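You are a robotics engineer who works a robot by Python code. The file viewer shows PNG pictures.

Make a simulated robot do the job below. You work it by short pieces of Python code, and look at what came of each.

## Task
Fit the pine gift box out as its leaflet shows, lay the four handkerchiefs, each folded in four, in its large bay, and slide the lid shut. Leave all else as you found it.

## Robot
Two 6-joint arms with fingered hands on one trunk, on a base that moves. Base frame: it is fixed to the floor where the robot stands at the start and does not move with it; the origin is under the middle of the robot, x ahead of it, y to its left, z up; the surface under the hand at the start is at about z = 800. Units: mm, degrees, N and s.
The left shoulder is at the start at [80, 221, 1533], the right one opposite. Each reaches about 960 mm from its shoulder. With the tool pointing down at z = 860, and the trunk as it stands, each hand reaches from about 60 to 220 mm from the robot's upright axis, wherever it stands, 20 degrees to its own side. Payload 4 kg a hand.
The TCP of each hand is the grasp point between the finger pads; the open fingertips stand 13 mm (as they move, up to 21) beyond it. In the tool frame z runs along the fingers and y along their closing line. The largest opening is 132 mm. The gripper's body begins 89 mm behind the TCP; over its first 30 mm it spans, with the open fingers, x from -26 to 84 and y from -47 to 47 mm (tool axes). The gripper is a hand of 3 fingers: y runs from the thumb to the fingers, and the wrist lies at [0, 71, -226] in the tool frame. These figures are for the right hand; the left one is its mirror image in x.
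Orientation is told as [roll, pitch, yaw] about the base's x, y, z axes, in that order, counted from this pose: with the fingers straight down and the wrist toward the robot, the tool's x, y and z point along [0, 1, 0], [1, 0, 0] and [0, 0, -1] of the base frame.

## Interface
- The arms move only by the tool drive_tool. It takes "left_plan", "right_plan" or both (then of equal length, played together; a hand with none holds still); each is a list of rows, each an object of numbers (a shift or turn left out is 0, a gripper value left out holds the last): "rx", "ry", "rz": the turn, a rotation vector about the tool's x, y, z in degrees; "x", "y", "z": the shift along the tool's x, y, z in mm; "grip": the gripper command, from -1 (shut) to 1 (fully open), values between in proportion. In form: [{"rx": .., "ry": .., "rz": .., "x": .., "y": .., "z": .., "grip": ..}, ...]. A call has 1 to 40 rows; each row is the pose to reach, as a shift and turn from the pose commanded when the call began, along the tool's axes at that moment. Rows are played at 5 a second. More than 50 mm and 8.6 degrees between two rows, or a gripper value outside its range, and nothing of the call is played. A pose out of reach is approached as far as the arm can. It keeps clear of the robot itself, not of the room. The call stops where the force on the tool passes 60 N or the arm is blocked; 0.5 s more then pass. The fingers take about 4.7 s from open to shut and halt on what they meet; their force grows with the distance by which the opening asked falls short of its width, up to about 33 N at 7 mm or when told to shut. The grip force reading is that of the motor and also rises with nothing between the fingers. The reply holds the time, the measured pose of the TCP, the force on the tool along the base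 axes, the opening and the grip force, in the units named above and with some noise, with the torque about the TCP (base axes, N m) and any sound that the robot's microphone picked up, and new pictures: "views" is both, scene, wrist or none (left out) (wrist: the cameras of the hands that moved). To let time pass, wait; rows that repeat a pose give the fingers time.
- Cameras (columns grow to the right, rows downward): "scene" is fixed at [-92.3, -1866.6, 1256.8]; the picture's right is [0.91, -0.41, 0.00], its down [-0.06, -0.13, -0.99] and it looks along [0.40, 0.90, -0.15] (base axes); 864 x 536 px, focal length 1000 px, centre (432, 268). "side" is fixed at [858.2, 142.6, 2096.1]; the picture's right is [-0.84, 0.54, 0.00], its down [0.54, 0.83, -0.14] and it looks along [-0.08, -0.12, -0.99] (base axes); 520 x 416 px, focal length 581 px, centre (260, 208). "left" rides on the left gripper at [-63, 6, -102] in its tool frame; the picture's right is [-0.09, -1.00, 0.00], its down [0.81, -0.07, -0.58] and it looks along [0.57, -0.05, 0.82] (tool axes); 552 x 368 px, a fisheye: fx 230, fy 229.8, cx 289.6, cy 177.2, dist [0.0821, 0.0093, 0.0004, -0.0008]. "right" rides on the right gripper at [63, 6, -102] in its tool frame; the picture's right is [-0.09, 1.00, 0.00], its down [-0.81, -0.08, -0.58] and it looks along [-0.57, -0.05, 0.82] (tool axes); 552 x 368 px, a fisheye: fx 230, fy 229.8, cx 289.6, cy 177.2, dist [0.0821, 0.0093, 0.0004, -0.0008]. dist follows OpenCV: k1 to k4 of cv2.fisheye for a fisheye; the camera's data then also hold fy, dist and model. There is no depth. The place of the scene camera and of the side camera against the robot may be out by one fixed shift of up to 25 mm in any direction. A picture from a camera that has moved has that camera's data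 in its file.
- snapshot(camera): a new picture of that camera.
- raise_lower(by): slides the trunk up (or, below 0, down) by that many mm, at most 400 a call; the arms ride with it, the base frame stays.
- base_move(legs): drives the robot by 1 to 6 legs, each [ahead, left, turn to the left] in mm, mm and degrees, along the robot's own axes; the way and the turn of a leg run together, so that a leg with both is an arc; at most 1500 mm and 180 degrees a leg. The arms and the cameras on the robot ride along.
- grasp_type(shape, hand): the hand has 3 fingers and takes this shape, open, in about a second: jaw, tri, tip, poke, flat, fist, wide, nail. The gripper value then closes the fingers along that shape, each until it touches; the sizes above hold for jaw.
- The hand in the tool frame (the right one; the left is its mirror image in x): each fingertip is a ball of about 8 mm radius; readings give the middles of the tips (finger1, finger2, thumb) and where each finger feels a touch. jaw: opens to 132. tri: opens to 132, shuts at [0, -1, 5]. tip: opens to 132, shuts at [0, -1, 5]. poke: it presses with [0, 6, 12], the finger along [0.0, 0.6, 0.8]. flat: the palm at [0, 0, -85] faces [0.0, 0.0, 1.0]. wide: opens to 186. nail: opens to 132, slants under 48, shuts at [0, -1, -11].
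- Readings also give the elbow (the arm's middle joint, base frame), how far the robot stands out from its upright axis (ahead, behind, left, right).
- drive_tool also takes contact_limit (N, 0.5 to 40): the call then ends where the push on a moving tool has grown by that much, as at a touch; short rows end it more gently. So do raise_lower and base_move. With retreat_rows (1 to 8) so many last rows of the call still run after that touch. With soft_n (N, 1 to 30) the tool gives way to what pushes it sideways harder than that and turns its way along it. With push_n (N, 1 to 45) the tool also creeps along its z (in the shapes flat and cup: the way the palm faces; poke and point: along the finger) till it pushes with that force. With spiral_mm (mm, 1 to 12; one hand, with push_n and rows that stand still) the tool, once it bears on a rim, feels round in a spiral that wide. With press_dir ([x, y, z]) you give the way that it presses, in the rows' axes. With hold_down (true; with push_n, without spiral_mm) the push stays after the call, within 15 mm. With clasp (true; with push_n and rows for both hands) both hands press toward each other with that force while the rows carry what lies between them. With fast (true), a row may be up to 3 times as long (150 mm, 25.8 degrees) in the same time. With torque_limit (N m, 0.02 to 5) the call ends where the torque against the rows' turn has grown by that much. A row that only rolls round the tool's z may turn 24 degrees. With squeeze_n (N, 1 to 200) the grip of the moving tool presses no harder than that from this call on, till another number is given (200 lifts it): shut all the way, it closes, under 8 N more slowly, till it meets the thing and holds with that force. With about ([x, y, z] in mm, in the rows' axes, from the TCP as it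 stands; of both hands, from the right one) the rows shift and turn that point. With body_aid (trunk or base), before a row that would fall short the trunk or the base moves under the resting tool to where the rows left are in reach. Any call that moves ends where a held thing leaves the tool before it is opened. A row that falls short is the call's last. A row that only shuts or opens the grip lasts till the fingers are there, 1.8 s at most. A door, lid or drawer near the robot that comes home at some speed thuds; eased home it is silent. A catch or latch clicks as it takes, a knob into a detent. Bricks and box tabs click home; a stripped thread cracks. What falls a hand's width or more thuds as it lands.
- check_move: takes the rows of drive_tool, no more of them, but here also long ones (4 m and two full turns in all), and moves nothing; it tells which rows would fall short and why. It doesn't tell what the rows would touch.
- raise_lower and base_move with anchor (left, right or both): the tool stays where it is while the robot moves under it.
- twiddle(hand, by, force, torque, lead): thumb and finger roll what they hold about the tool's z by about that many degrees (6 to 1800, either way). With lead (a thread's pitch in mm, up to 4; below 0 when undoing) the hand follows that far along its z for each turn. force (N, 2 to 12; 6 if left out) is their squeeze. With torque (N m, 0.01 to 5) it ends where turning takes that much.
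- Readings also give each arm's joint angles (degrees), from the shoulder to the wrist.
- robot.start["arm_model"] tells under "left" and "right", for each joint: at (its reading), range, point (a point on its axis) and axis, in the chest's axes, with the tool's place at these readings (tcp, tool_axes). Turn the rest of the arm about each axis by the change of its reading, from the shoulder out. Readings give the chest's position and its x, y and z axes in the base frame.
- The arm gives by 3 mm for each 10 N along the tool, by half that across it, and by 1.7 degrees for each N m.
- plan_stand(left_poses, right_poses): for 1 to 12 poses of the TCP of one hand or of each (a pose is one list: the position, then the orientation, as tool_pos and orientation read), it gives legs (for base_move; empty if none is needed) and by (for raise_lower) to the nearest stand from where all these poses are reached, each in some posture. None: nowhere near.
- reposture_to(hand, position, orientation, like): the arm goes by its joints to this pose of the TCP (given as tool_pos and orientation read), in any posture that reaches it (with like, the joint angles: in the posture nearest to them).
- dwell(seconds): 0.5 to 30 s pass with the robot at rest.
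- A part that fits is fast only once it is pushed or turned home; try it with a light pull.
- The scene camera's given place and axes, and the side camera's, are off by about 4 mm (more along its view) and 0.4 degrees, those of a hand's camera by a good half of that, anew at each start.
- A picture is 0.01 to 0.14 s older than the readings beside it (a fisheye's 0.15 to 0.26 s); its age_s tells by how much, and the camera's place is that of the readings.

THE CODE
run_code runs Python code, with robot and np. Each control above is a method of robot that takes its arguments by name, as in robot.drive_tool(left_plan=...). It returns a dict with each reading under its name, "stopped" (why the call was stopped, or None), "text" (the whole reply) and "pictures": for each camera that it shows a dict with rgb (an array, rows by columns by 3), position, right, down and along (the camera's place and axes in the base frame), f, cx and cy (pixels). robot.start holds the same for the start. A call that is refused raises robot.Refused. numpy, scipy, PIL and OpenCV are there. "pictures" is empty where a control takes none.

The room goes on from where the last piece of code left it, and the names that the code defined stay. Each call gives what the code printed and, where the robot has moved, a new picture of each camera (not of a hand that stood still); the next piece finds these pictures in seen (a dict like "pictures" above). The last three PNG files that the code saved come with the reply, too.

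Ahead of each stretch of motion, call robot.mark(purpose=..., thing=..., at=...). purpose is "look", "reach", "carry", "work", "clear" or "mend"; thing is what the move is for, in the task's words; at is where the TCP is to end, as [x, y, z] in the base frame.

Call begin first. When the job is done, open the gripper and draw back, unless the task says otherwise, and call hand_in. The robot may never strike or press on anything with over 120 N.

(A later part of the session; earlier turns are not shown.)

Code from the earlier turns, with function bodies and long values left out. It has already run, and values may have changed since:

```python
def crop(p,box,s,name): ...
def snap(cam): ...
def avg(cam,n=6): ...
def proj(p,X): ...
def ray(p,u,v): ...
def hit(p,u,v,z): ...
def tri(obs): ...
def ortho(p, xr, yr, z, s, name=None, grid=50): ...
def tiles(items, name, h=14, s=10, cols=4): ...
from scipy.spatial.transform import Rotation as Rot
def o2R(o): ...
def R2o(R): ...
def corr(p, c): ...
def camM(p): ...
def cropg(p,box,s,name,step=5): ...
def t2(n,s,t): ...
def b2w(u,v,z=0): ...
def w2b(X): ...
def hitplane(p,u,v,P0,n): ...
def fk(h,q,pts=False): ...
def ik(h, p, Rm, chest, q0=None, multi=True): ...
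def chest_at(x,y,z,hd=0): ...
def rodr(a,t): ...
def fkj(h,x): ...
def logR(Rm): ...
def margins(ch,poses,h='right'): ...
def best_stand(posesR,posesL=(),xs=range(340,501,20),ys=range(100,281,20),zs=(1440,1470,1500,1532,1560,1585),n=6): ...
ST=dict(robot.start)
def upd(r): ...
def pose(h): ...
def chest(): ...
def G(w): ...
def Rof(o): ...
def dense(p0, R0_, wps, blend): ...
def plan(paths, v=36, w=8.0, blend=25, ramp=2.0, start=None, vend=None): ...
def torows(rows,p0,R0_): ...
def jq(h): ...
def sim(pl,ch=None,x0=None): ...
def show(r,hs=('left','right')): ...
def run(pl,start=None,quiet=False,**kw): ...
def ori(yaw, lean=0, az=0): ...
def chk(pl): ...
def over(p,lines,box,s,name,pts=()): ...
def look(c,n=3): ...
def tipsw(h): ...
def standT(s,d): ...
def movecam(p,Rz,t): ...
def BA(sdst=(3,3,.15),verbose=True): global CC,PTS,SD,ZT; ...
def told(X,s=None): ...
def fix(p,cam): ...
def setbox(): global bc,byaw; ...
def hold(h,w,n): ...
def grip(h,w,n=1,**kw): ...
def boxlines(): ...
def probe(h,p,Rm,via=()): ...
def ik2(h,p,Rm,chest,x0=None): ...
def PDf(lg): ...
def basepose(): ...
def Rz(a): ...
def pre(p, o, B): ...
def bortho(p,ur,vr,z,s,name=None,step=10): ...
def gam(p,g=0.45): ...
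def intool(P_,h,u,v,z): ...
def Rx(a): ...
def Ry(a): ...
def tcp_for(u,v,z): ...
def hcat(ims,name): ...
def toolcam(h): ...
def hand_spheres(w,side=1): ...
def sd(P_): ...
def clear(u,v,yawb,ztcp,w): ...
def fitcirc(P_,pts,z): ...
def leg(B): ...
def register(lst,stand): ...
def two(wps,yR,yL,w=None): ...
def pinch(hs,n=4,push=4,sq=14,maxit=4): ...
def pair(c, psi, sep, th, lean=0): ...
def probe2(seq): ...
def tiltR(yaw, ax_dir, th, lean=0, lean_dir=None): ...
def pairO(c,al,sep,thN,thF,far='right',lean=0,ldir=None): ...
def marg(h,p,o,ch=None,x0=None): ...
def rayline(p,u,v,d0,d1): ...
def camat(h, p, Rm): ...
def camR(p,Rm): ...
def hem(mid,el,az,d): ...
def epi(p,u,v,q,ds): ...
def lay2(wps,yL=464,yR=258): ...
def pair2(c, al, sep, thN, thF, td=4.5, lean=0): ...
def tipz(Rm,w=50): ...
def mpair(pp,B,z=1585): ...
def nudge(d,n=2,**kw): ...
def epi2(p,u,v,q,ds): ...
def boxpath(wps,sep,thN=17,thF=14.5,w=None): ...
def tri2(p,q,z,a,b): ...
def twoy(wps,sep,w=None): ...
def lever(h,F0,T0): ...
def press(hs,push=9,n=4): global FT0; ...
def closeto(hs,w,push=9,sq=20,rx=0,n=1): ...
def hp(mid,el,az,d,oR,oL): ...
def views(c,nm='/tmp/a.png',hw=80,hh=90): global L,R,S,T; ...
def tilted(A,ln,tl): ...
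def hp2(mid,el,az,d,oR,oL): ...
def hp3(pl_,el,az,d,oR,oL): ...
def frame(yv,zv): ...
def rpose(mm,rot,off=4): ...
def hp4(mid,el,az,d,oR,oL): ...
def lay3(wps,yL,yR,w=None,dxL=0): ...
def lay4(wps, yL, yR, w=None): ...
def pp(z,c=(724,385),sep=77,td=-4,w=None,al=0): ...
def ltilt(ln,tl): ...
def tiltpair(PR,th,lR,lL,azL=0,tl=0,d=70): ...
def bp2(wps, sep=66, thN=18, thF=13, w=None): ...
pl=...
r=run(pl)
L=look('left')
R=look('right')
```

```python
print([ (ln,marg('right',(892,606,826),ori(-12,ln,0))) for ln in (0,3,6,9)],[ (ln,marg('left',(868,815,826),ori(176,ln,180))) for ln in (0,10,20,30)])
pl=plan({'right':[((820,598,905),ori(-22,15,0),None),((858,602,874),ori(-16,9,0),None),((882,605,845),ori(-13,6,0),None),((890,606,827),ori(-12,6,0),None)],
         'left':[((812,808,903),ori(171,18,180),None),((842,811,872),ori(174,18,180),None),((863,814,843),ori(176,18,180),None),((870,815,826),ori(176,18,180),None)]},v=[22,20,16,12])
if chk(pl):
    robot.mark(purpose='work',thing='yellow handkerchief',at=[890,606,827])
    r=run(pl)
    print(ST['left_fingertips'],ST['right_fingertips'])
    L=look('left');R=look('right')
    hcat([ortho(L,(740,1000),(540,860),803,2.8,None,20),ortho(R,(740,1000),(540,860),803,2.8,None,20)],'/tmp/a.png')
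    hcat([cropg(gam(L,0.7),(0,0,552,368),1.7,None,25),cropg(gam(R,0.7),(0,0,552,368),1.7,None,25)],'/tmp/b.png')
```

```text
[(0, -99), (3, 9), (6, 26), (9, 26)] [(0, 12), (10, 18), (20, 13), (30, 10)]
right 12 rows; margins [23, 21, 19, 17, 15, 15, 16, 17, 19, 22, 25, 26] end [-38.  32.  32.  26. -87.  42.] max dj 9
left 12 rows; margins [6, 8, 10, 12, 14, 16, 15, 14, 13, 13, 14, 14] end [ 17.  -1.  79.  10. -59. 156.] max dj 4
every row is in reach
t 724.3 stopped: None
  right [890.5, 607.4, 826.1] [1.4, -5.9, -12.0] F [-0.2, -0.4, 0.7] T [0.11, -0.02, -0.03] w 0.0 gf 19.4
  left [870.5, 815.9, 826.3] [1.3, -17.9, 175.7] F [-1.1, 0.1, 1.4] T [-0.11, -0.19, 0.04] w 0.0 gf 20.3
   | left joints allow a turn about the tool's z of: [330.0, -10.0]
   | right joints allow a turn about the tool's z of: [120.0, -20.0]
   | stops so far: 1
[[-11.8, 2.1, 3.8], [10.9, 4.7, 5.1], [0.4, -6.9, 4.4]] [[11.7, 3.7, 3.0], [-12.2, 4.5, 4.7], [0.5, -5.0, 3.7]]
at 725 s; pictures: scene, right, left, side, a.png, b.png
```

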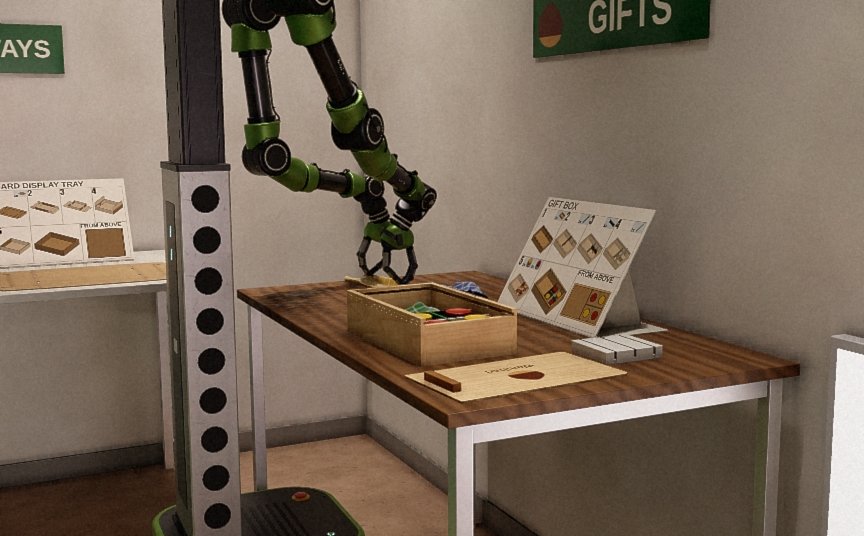

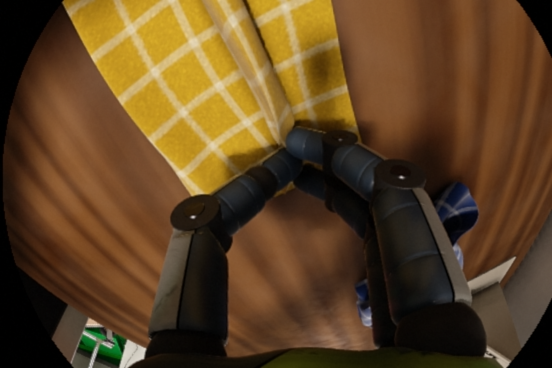

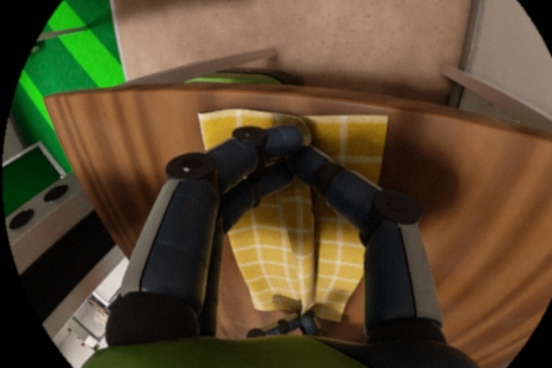

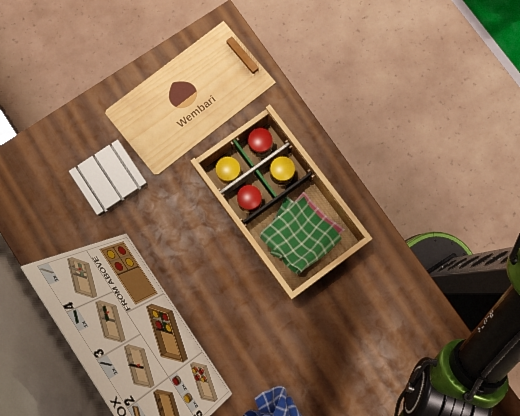

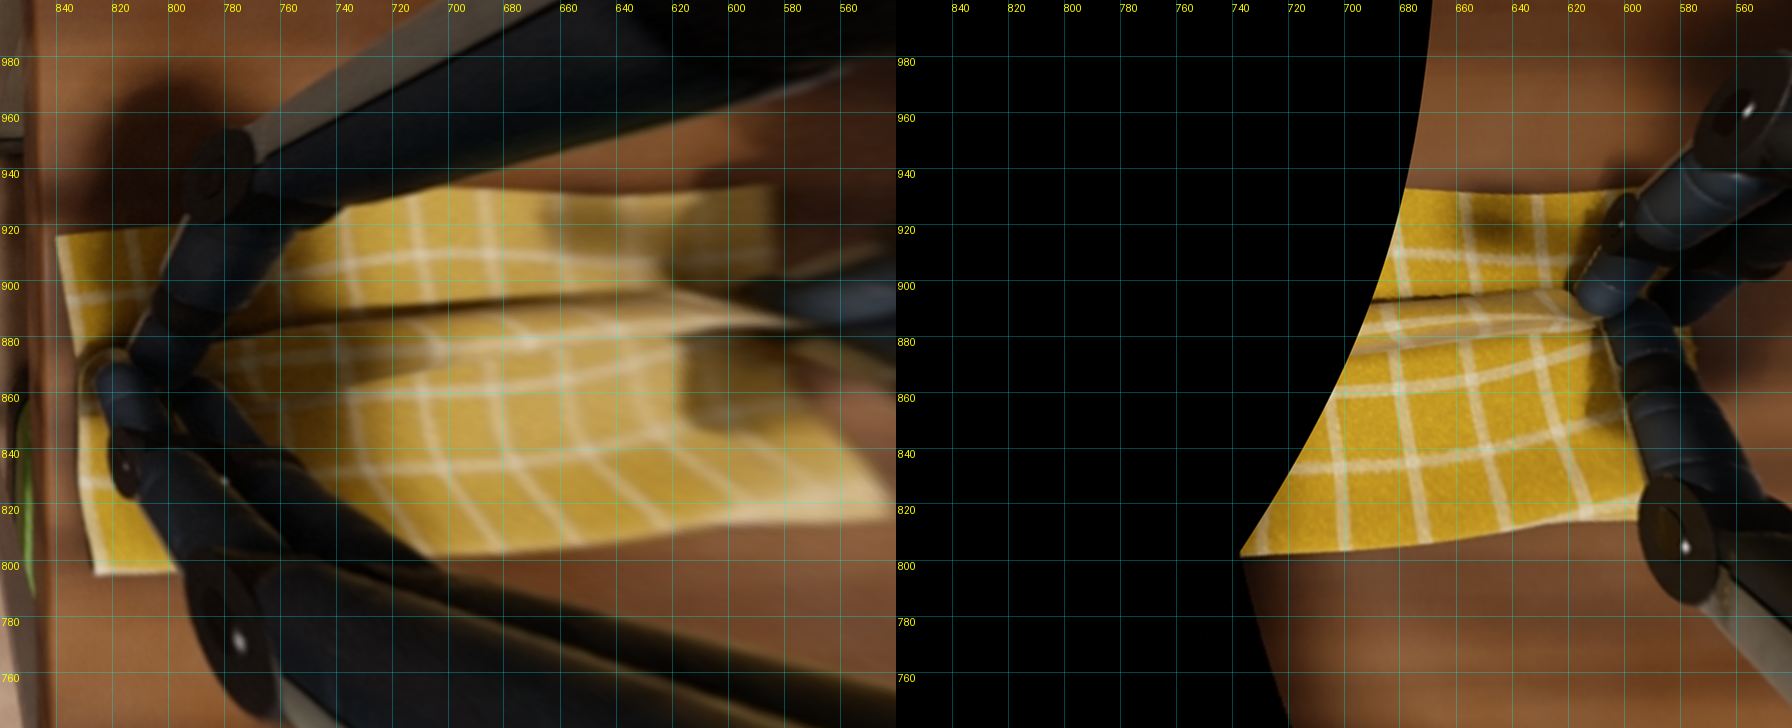

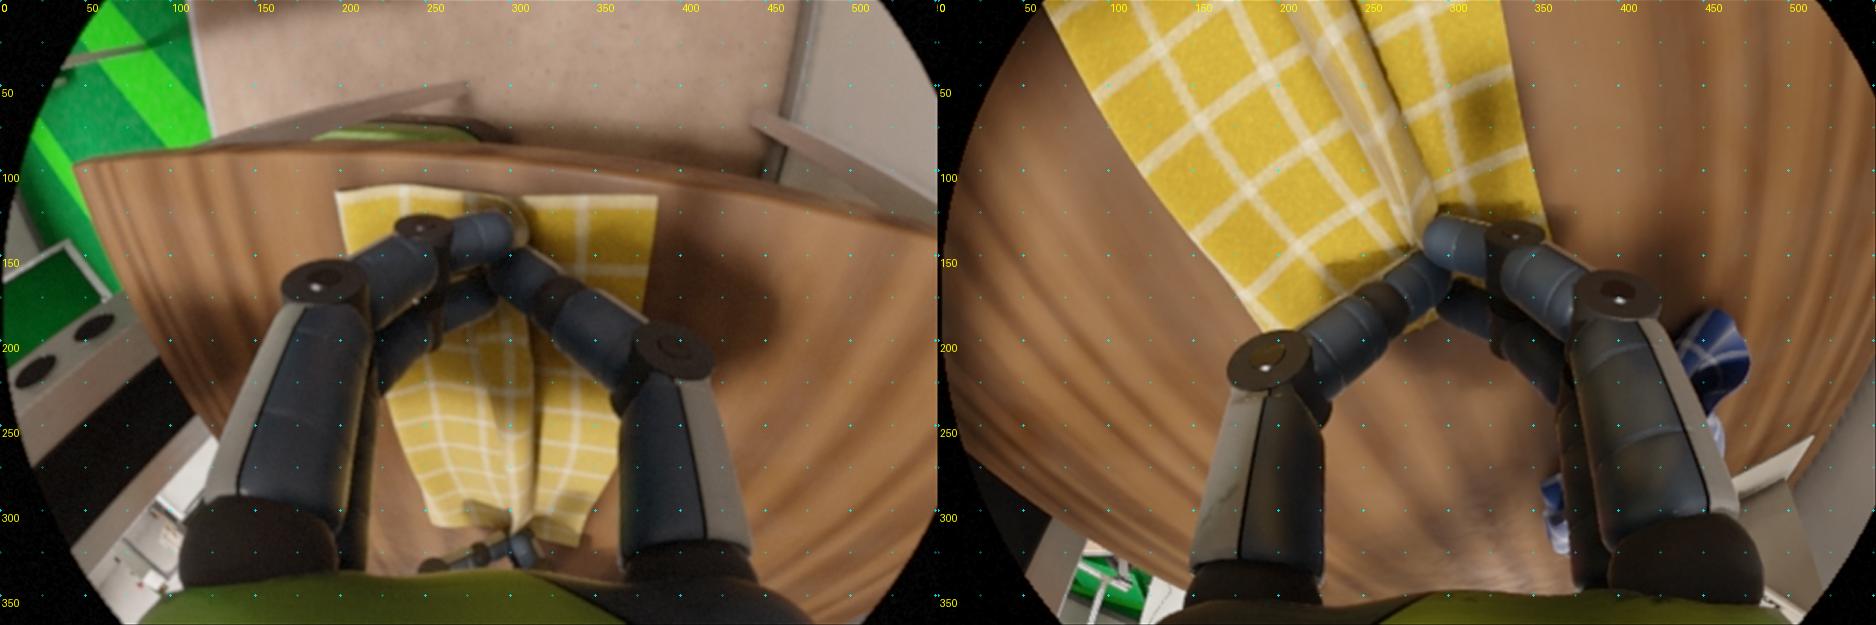

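```python
robot.mark(purpose='clear',thing='yellow handkerchief',at=[880,620,930])
pl=plan({'right':[((894,606,830),ori(-12,6,0),24),((899,606,835),ori(-12,6,0),34)],
         'left':[((874,815,829),ori(176,18,180),24),((879,815,834),ori(176,18,180),34)]},v=3.0,ramp=0.01)
print(len(pl['left']))
r=run(pl,squeeze_n=20)
pl=plan({'right':[((900,606,875),ori(-16,6,0),34),((860,612,935),ori(-55,10,30),34)],
         'left':[((884,813,875),ori(170,14,180),34),((900,800,935),ori(130,10,180),34)]},v=[22,32])
if chk(pl):
    r=run(pl)
    L=look('left');R=look('right')
    hcat([ortho(L,(740,1000),(540,860),803,2.8,None,20),ortho(R,(740,1000),(540,860),803,2.8,None,20)],'/tmp/a.png')
```

```text
5
t 726.9 stopped: None
  right [898.8, 605.6, 835.0] [1.3, -5.9, -12.0] F [-1.0, -0.7, -0.5] T [0.07, -0.15, -0.03] w 35.8 gf 0.0
  left [879.2, 814.7, 834.2] [1.3, -17.9, 175.8] F [-1.2, 0.8, 0.3] T [-0.13, -0.19, 0.03] w 34.9 gf 0.1
   | left joints allow a turn about the tool's z of: [130.0, -10.0]
   | right joints allow a turn about the tool's z of: [120.0, -20.0]
   | stops so far: 1
right 9 rows; margins [23, 19, 15, 16, 18, 21, 25, 28, 29] end [-37.   8.  86.  39. -84.  87.] max dj 8
left 9 rows; margins [14, 17, 21, 21, 22, 22, 24, 24, 23] end [ 21.   2.  94.  34. -90. 114.] max dj 8
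every row is in reach
t 729.3 stopped: None
  right [860.1, 612.2, 935.2] [9.8, -0.9, -54.9] F [0.4, -0.9, -0.9] T [0.16, 0.05, -0.01] w 35.8 gf 0.0
  left [899.9, 799.9, 935.0] [7.7, -6.6, 129.8] F [-0.9, 0.2, 0.3] T [-0.04, -0.15, 0.02] w 34.9 gf 0.1
   | left joints allow a turn about the tool's z of: [40.0, -50.0]
   | right joints allow a turn about the tool's z of: [70.0, -60.0]
   | stops so far: 1
at 729 s; pictures: scene, right, left, side, a.png
```

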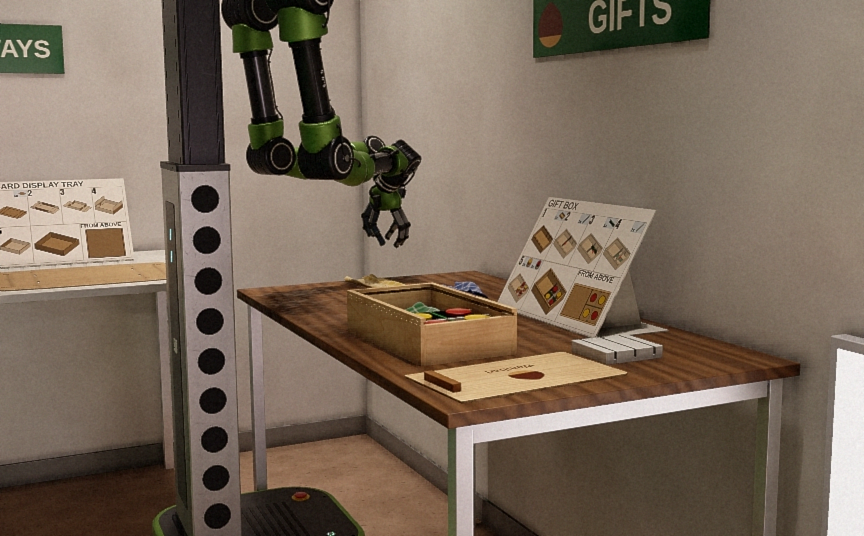

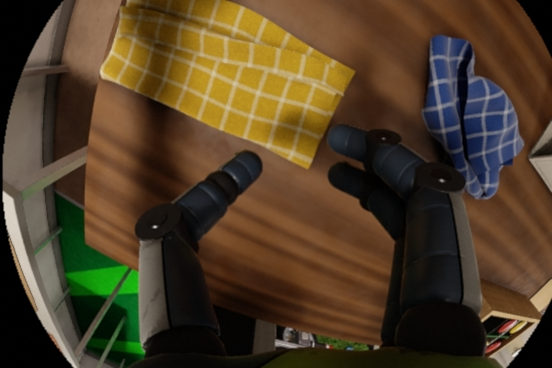

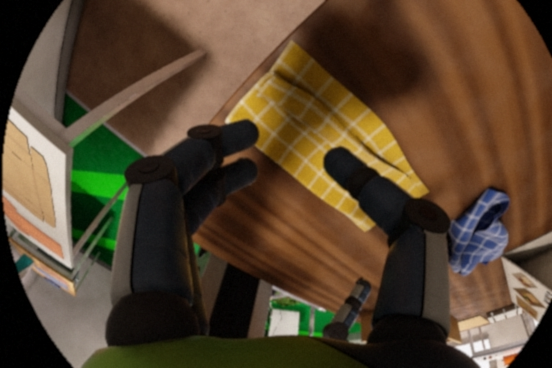

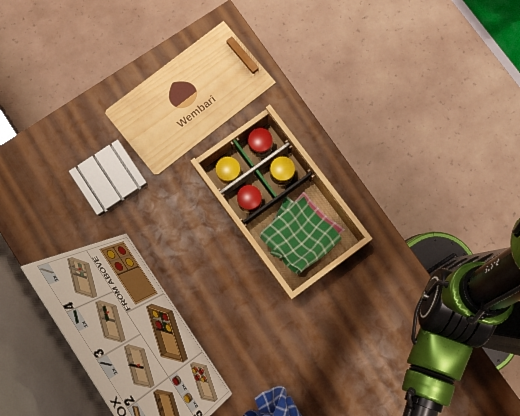

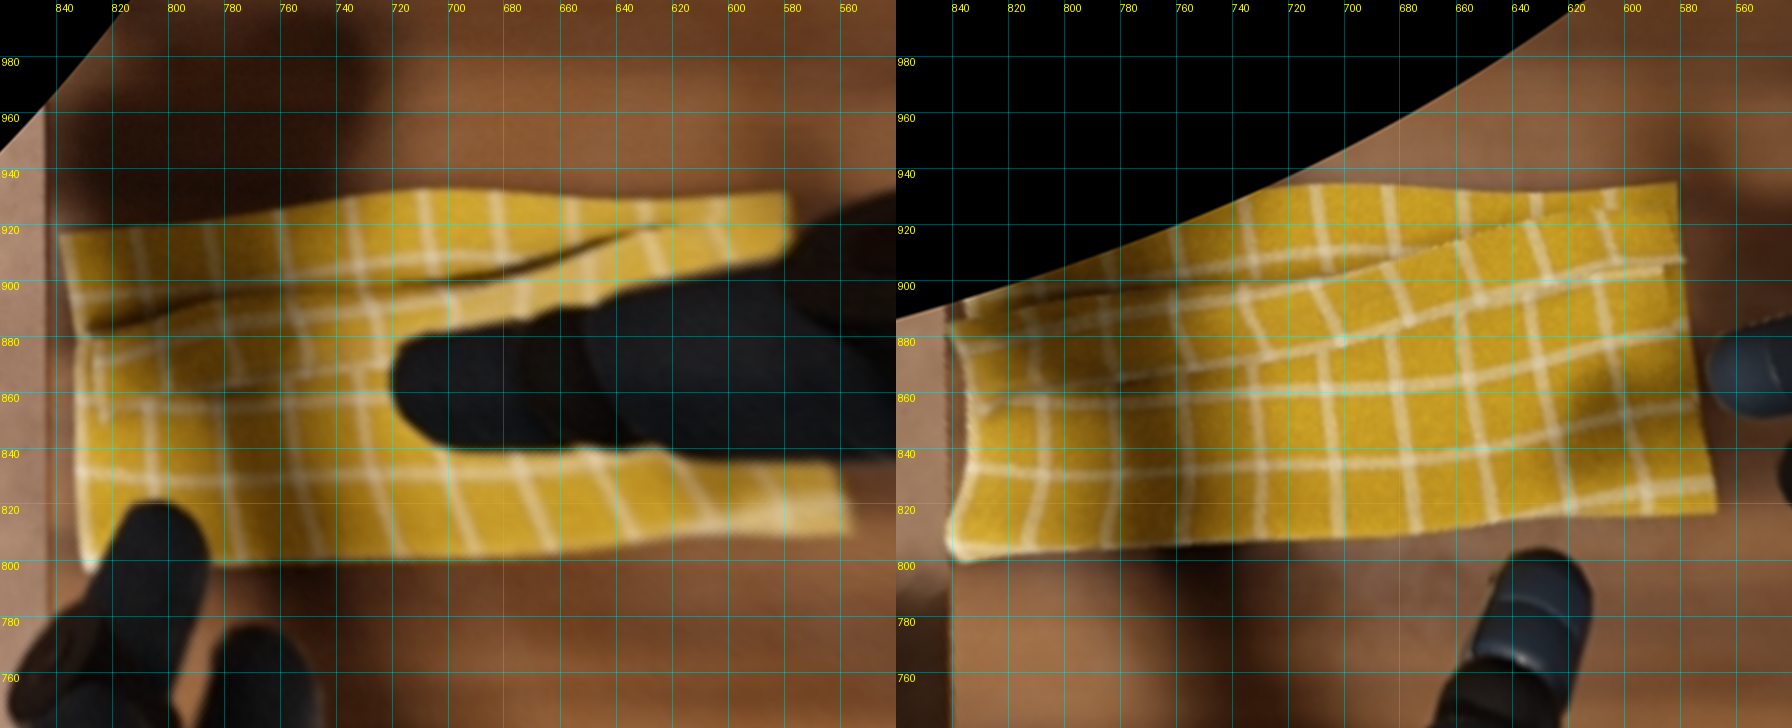

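```python
L=look('left',5);R=look('right',5);S=look('scene',5)
hcat([cropg(gam(R,0.7),(90,0,370,180),6,None,10)],'/tmp/a.png')
hcat([cropg(gam(L,0.7),(210,30,440,240),5,None,10)],'/tmp/b.png')
c1=np.ravel(proj(S,np.array([870,700,805.])))
cropg(gam(S,0.7),(c1[0]-45,c1[1]-20,c1[0]+45,c1[1]+20),16,'/tmp/c.png',5)
print(L['position'],R['position'])
```

```text
[ 960.39  843.4  1028.75] [ 897.7   636.84 1045.76]
at 729 s; pictures: a.png, b.png, c.png
```

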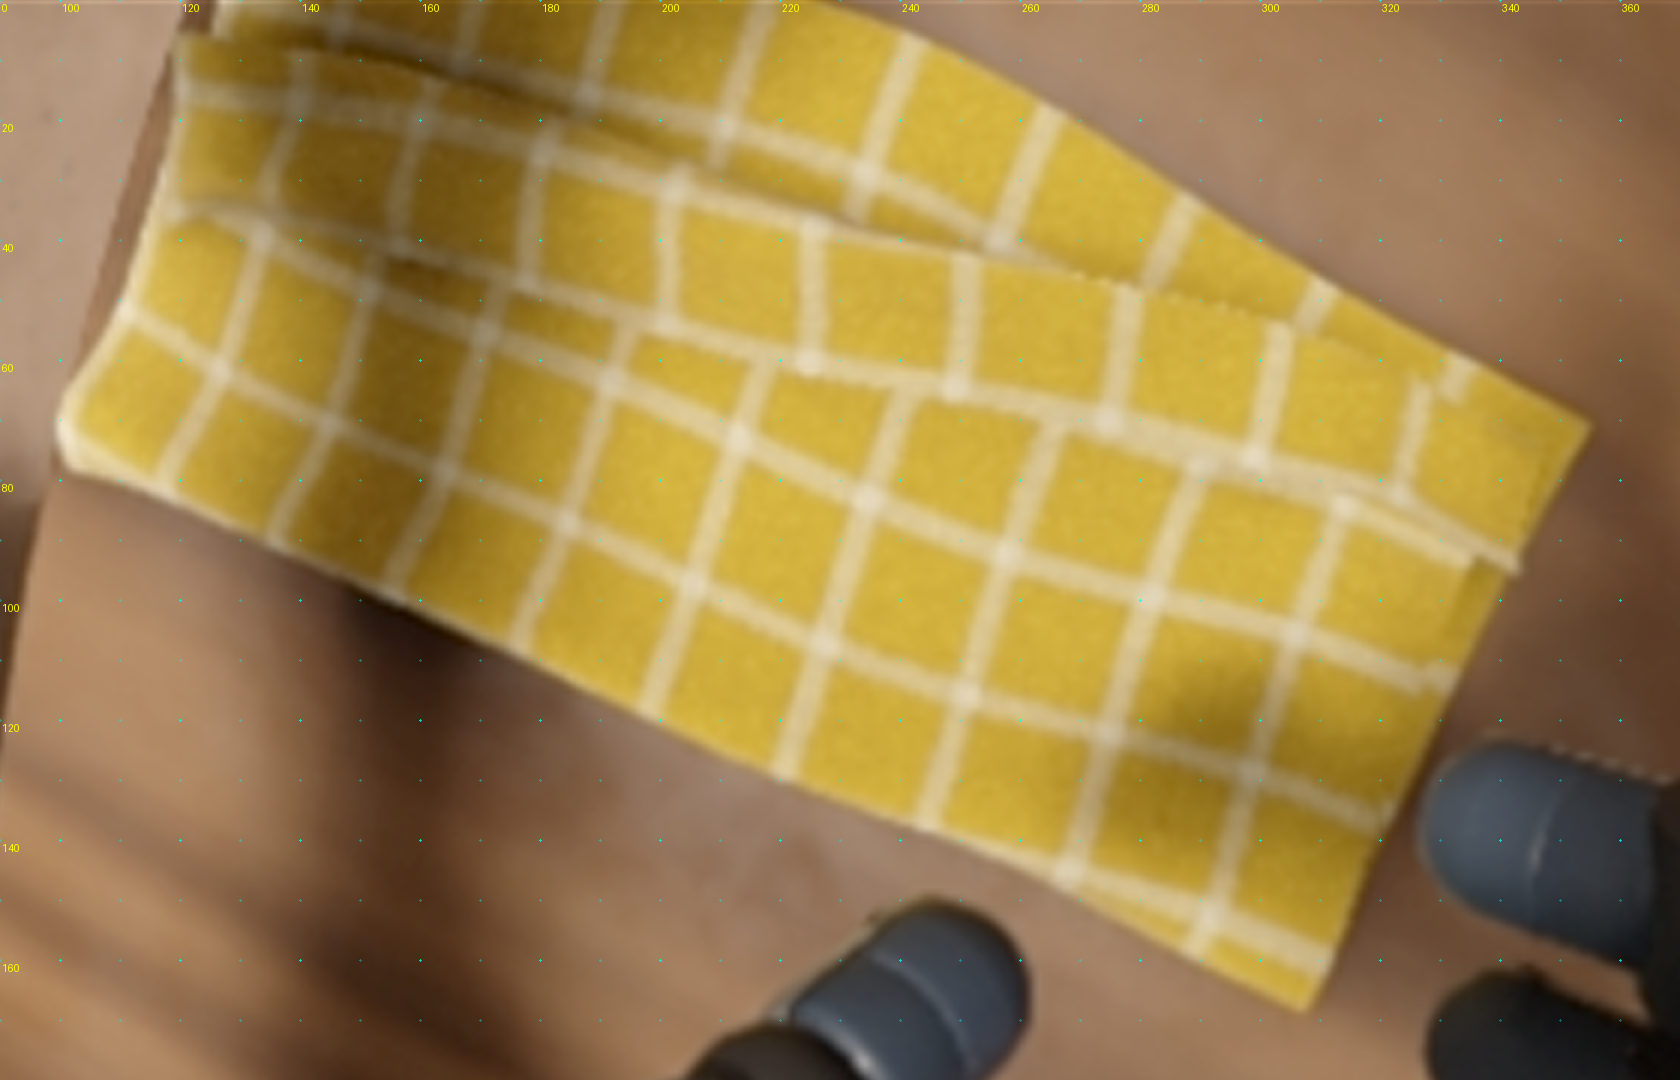

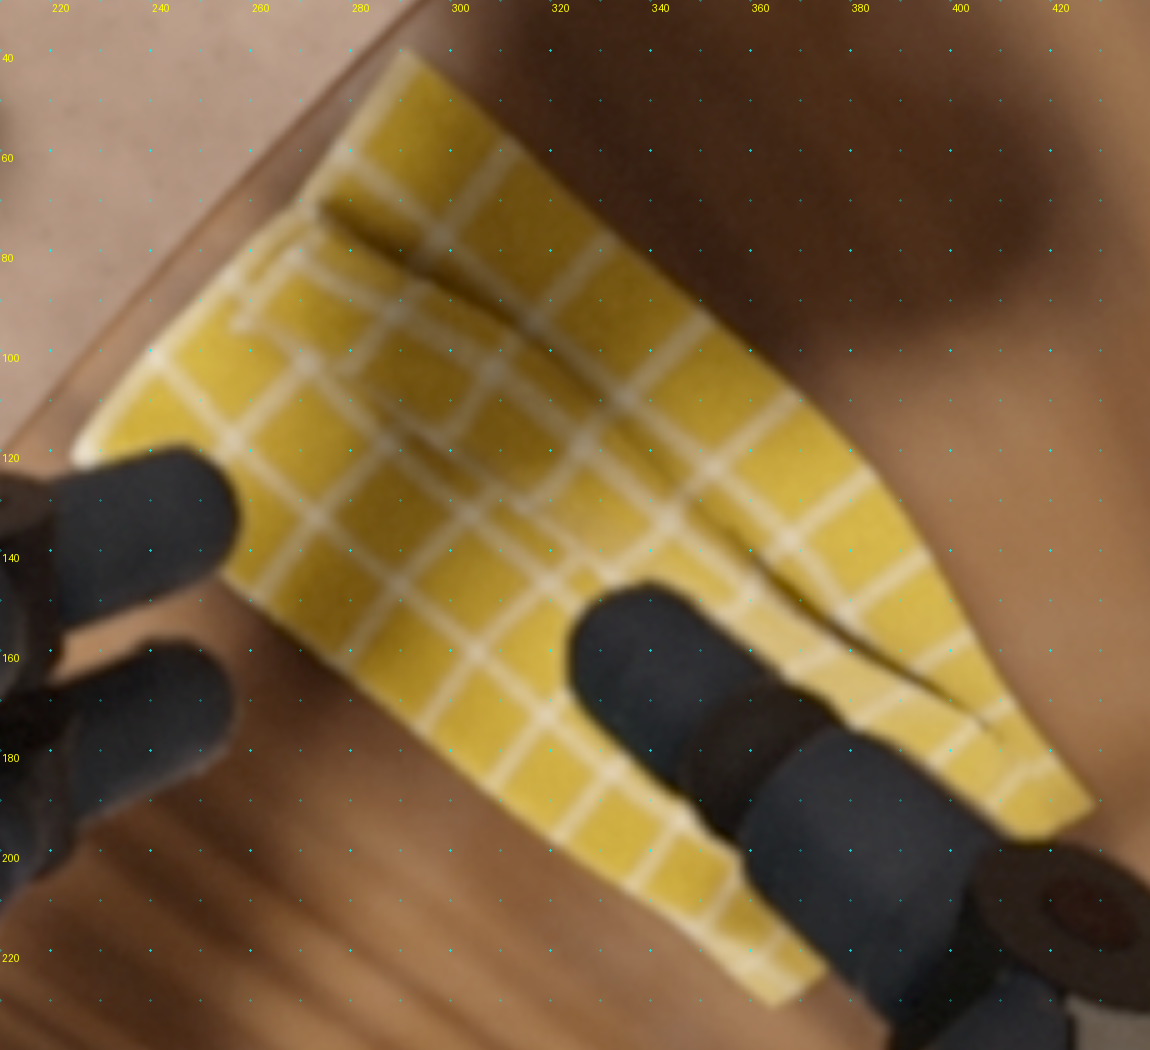

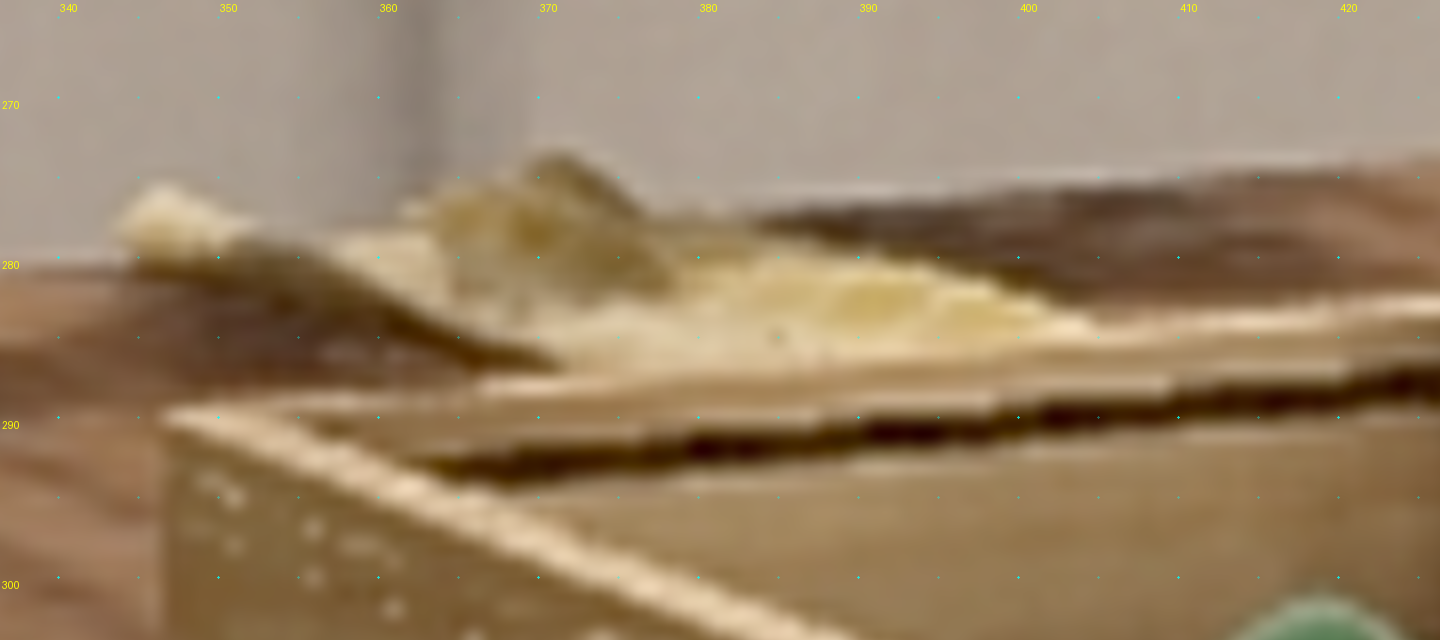

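```python
pts={'hem c0':((118.5,35),(257,94)),'l1 c0':((120.5,15),(269,80)),'hem c1':((134,37),(279.5,104)),'l1 c1':((139,17),(289,91.5)),'hem c2':((156,41),(298,117)),'l1 c2':((159,19),(309,104.5)),'hem c3':((177.5,47),(315,131)),'l1 c3':((180.5,24.5),(327,119)),'l1 c4':((202,31),(344,134)),
'top l4 c1':((127,61.5),(256,118)),'top l3 c1':((133.5,40),(272,101)),'top l4 c2':((145,70.5),(273.5,133.5)),'top l3 c2':((152,48.5),(288,118.5)),'top l4 c3':((164,78.5),(290,147.5)),'top l3 c3':((171,55),(304,132.5)),'top l4 c4':((184.5,87),(305.5,160.5)),'top l3 c4':((191.5,63.5),(320,146.5)),'top l4 c5':((205.5,97),(319.5,173)),
'bot l1 c3':((188,16),(335,110.5)),'bot l1 c4':((211,21.5),(352.5,123.5)),'bot l1 c5':((234,29),(368,138)),'bot corner':((355,71),(428.5,191)),'tube right':((307.5,168),(364,229.5)),'l1 c5':((225,37),(360,148.5)),'l1 c9':((326,65),(409,181))}
for k,(a,b) in pts.items():
    X,e=tri([(R,*a),(L,*b)]); print(k,X.round(1),e[0],e[1])
```

```text
hem c0 [854.9 824.9 809.6] [-0.3  0.3] [ 0.4 -0.2]
l1 c0 [876.4 826.9 814.5] [ 0. -0.] [-0.  0.]
hem c1 [862.3 802.1 811.1] [ 1.3 -1.3] [-1.6  0.9]
l1 c1 [881.7 805.  812.5] [-0.  0.] [ 0.1 -0. ]
hem c2 [866.4 777.6 808. ] [ 0.4 -0.4] [-0.5  0.2]
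l1 c2 [887.5 781.7 812.5] [-0.3  0.3] [ 0.4 -0.2]
hem c3 [869.4 752.5 807.2] [-0.2  0.2] [ 0.2 -0.1]
l1 c3 [890.9 757.2 811.9] [-0.6  0.6] [ 0.7 -0.3]
l1 c4 [894.1 732.6 813.6] [-0.5  0.5] [ 0.6 -0.2]
top l4 c1 [830.7 806.5 805.1] [-0.6  0.6] [ 0.7 -0.4]
top l3 c1 [856.5 808.1 802.7] [ 0.4 -0.4] [-0.5  0.3]
top l4 c2 [831.  779.9 805.7] [-0.4  0.4] [ 0.5 -0.3]
top l3 c2 [855.9 781.9 803.6] [-0.2  0.2] [ 0.3 -0.1]
top l4 c3 [832.6 754.2 806.8] [-0.5  0.4] [ 0.5 -0.3]
top l3 c3 [858.  757.7 804.3] [-0.6  0.5] [ 0.6 -0.3]
top l4 c4 [834.2 728.6 807. ] [-0.6  0.6] [ 0.6 -0.3]
top l3 c4 [859.7 732.1 804.9] [-0.4  0.4] [ 0.5 -0.2]
top l4 c5 [834.9 702.9 807.3] [-0.6  0.6] [ 0.7 -0.3]
bot l1 c3 [901.6 756.9 805.2] [-0.6  0.6] [ 0.7 -0.3]
bot l1 c4 [906.3 732.3 803.8] [-0.5  0.6] [ 0.7 -0.3]
bot l1 c5 [909.6 707.  805. ] [-0.5  0.5] [ 0.6 -0.2]
bot corner [933.  582.5 805.4] [-1.2  0.9] [ 1.1 -0.1]
tube right [818.3 569.8 809.7] [-1.2  1.1] [ 1.1 -0.4]
l1 c5 [898.2 708.1 816.6] [-0.8  0.8] [ 0.9 -0.3]
l1 c9 [920.  611.  800.1] [-3.2  2.7] [ 3.1 -0.5]
at 729 s; pictures: none, as the robot has not moved
```

```python
def tipset(h,p,Rm,w):
    t=np.array([[12,w/2+8,5],[-12,w/2+8,5],[0,-w/2-8.5,4.2]]); return np.asarray(p,float)+t@Rm.T
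def levelori(yaw,lean,az,w):
    best=None
    for td in np.arange(-8,8,0.1):
        Rm=ori(yaw,lean,az)@Rot.from_rotvec([np.radians(td),0,0]).as_matrix(); t=tipset(None,(0,0,0),Rm,w)
        e=abs(min(t[0,2],t[1,2])-t[2,2])
        if best is None or e<best[0]: best=(e,Rm,t)
    return best[1],best[2]
oL,tL=levelori(112,12,180,40); oR,tR=levelori(-90,9,180,40)
print(tL.round(1),tR.round(1))
pL=np.array([871,786,812.3-tL[2,2]]); pR=np.array([901,626,812.0-tR[2,2]])
print((pL+tL).round(1),(pR+tR).round(1))
for cz in (1540,1520,1500):
    ch=chest_at(442,495.5,cz,-0.5)
    print(cz,[marg('right',pR+[d,0,z],oR,ch) for d,z in ((0,40),(0,0),(30,0),(50,0),(55,30))],[marg('left',pL+[d,0,z],oL,ch) for d,z in ((0,40),(0,0),(35,0),(65,0),(70,30))],
      [marg('right',(830,705,z),ori(-86,16,4),ch) for z in (815,900,1040)],[marg('left',(905,712,z),ori(94,14,184),ch) for z in (815,900,1040)])
```

```text
[[-22.3  21.3  -1.1]
 [ -0.5  30.3  -5.7]
 [  9.7 -26.5  -5.7]] [[ 11.3 -28.2  -5.5]
 [-12.4 -28.2  -1.8]
 [ -0.9  28.3  -5.5]]
[[848.7 807.3 816.9]
 [870.5 816.3 812.3]
 [880.7 759.5 812.3]] [[912.3 597.8 812. ]
 [888.6 597.8 815.7]
 [900.1 654.3 812. ]]
1540 [46, 28, -99, -99, -99] [21, 27, 29, 32, 27] [46, 41, 35] [24, 11, -6]
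1520 [47, 38, 24, -99, 27] [18, 24, 26, 28, 24] [44, 40, 34] [21, 9, -8]
1500 [43, 46, 35, 24, 37] [16, 21, 23, 25, 21] [43, 40, 33] [18, 6, -10]
at 729 s; pictures: none, as the robot has not moved
```

```python
pL=pL+[-3,0,0]; pR=pR+[-2,0,0]
robot.mark(purpose='mend',thing='yellow handkerchief',at=[float(v) for v in pL])
r=upd(robot.raise_lower(by=-40)); print(chest()[0])
pl=plan({'right':[(pR+[-6,0,38],oR,40),(pR,oR,40)],'left':[(pL+[-4,0,38],oL,40),(pL,oL,40)]},v=[26,12])
if chk(pl):
    F0={h:np.array(ST[h+'_wrist_force']) for h in ('left','right')}
    r=run(pl)
    print([t.round(1) for t in tipsw('left')],[t.round(1) for t in tipsw('right')])
    L=look('left');R=look('right')
    hcat([cropg(gam(L,0.7),(0,0,552,368),1.7,None,25),cropg(gam(R,0.7),(0,0,552,368),1.7,None,25)],'/tmp/b.png')
```

```text
[ 447.8  496.9 1500.1]
right 11 rows; margins [29, 31, 34, 36, 39, 42, 44, 46, 48, 47, 46] end [-36.  24.  50.  40. -63. 113.] max dj 6
left 11 rows; margins [23, 22, 20, 19, 18, 16, 17, 18, 20, 21, 21] end [ 22.   2.  80.  37. -92.  93.] max dj 3
every row is in reach
t 733.1 stopped: None
  right [900.1, 626.4, 817.5] [-9.1, -2.6, -89.9] F [0.9, 0.2, 0.9] T [-0.04, 0.13, 0.04] w 41.0 gf 0.1
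  left [869.2, 786.0, 817.7] [11.0, -3.0, 111.6] F [-0.5, 0.5, 0.6] T [-0.06, -0.08, 0.03] w 39.7 gf 0.1
   | left joints allow a turn about the tool's z of: [40.0, -70.0]
   | right joints allow a turn about the tool's z of: [40.0, -40.0]
   | stops so far: 1
[array([868.9, 816.7, 812.2]), array([847.2, 808.2, 816.3]), array([878.4, 759.8, 812.1])] [array([911. , 598.1, 811.8]), array([887.3, 598.3, 816. ]), array([899.4, 655. , 812. ])]
at 733 s; pictures: scene, right, left, side, b.png
```

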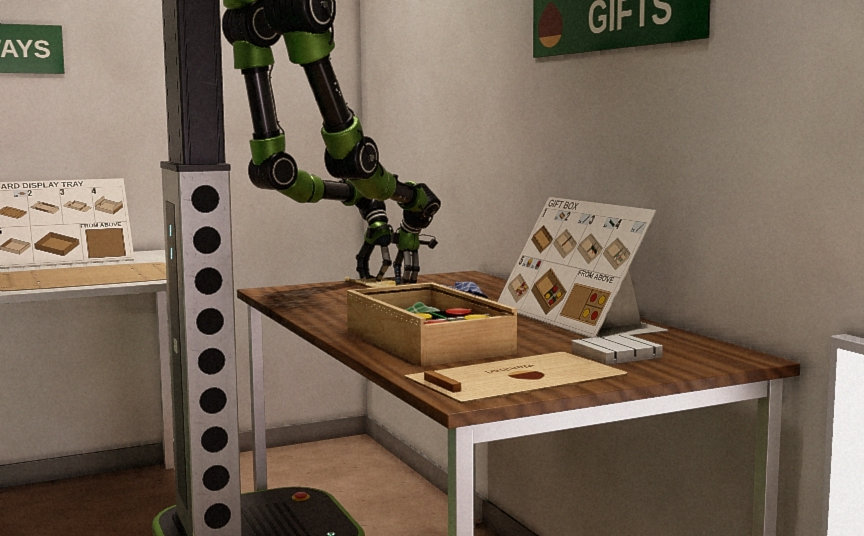

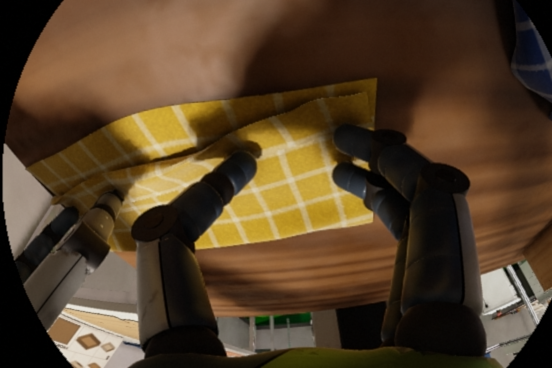

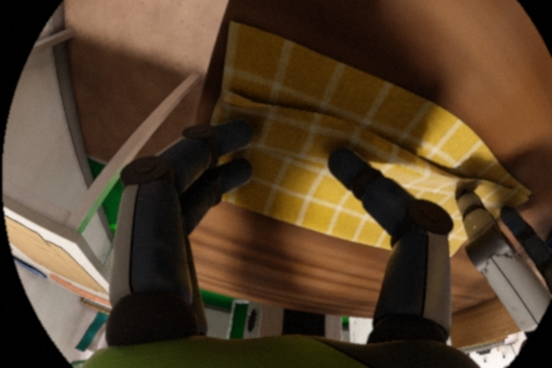

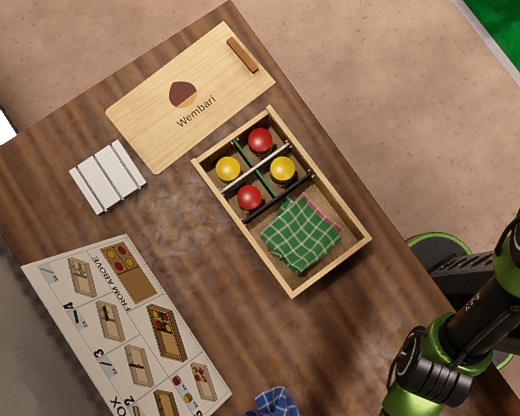

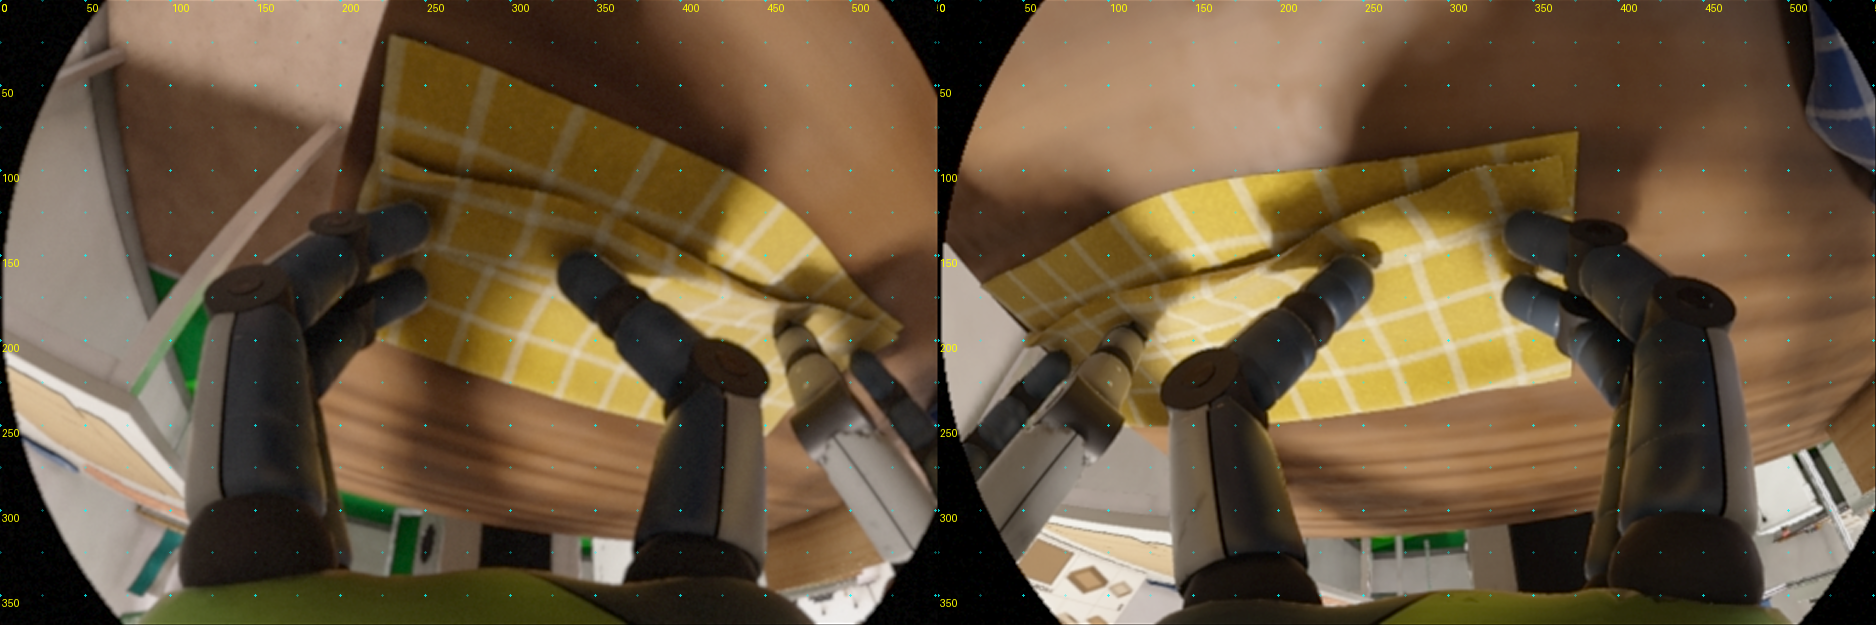

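```python
def shot2(xr=(760,990),yr=(550,850),z=804,s=3):
    global L,R
    L=look('left');R=look('right')
    hcat([ortho(gam(L,0.7),xr,yr,z,s,None,20),ortho(gam(R,0.7),xr,yr,z,s,None,20)],'/tmp/a.png')
    hcat([cropg(gam(L,0.7),(0,0,552,368),1.7,None,25),cropg(gam(R,0.7),(0,0,552,368),1.7,None,25)],'/tmp/b.png')
pl=plan({'right':[(pR+[23,3,0],oR,None)],'left':[(pL+[28,4,0],oL,None)]},v=6,ramp=1)
r=run(pl); shot2()
```

```text
t 734.7 stopped: None
  right [921.6, 629.0, 816.8] [-9.2, -2.6, -89.4] F [-0.2, 0.3, 1.5] T [-0.05, 0.0, 0.02] w 41.0 gf 0.1
  left [895.6, 790.2, 817.7] [11.1, -3.0, 112.0] F [-0.8, 0.0, 0.2] T [-0.01, -0.11, 0.03] w 39.7 gf 0.2
   | left joints allow a turn about the tool's z of: [50.0, -70.0]
   | right joints allow a turn about the tool's z of: [40.0, -20.0]
   | stops so far: 1
at 735 s; pictures: scene, right, left, side, a.png, b.png
```

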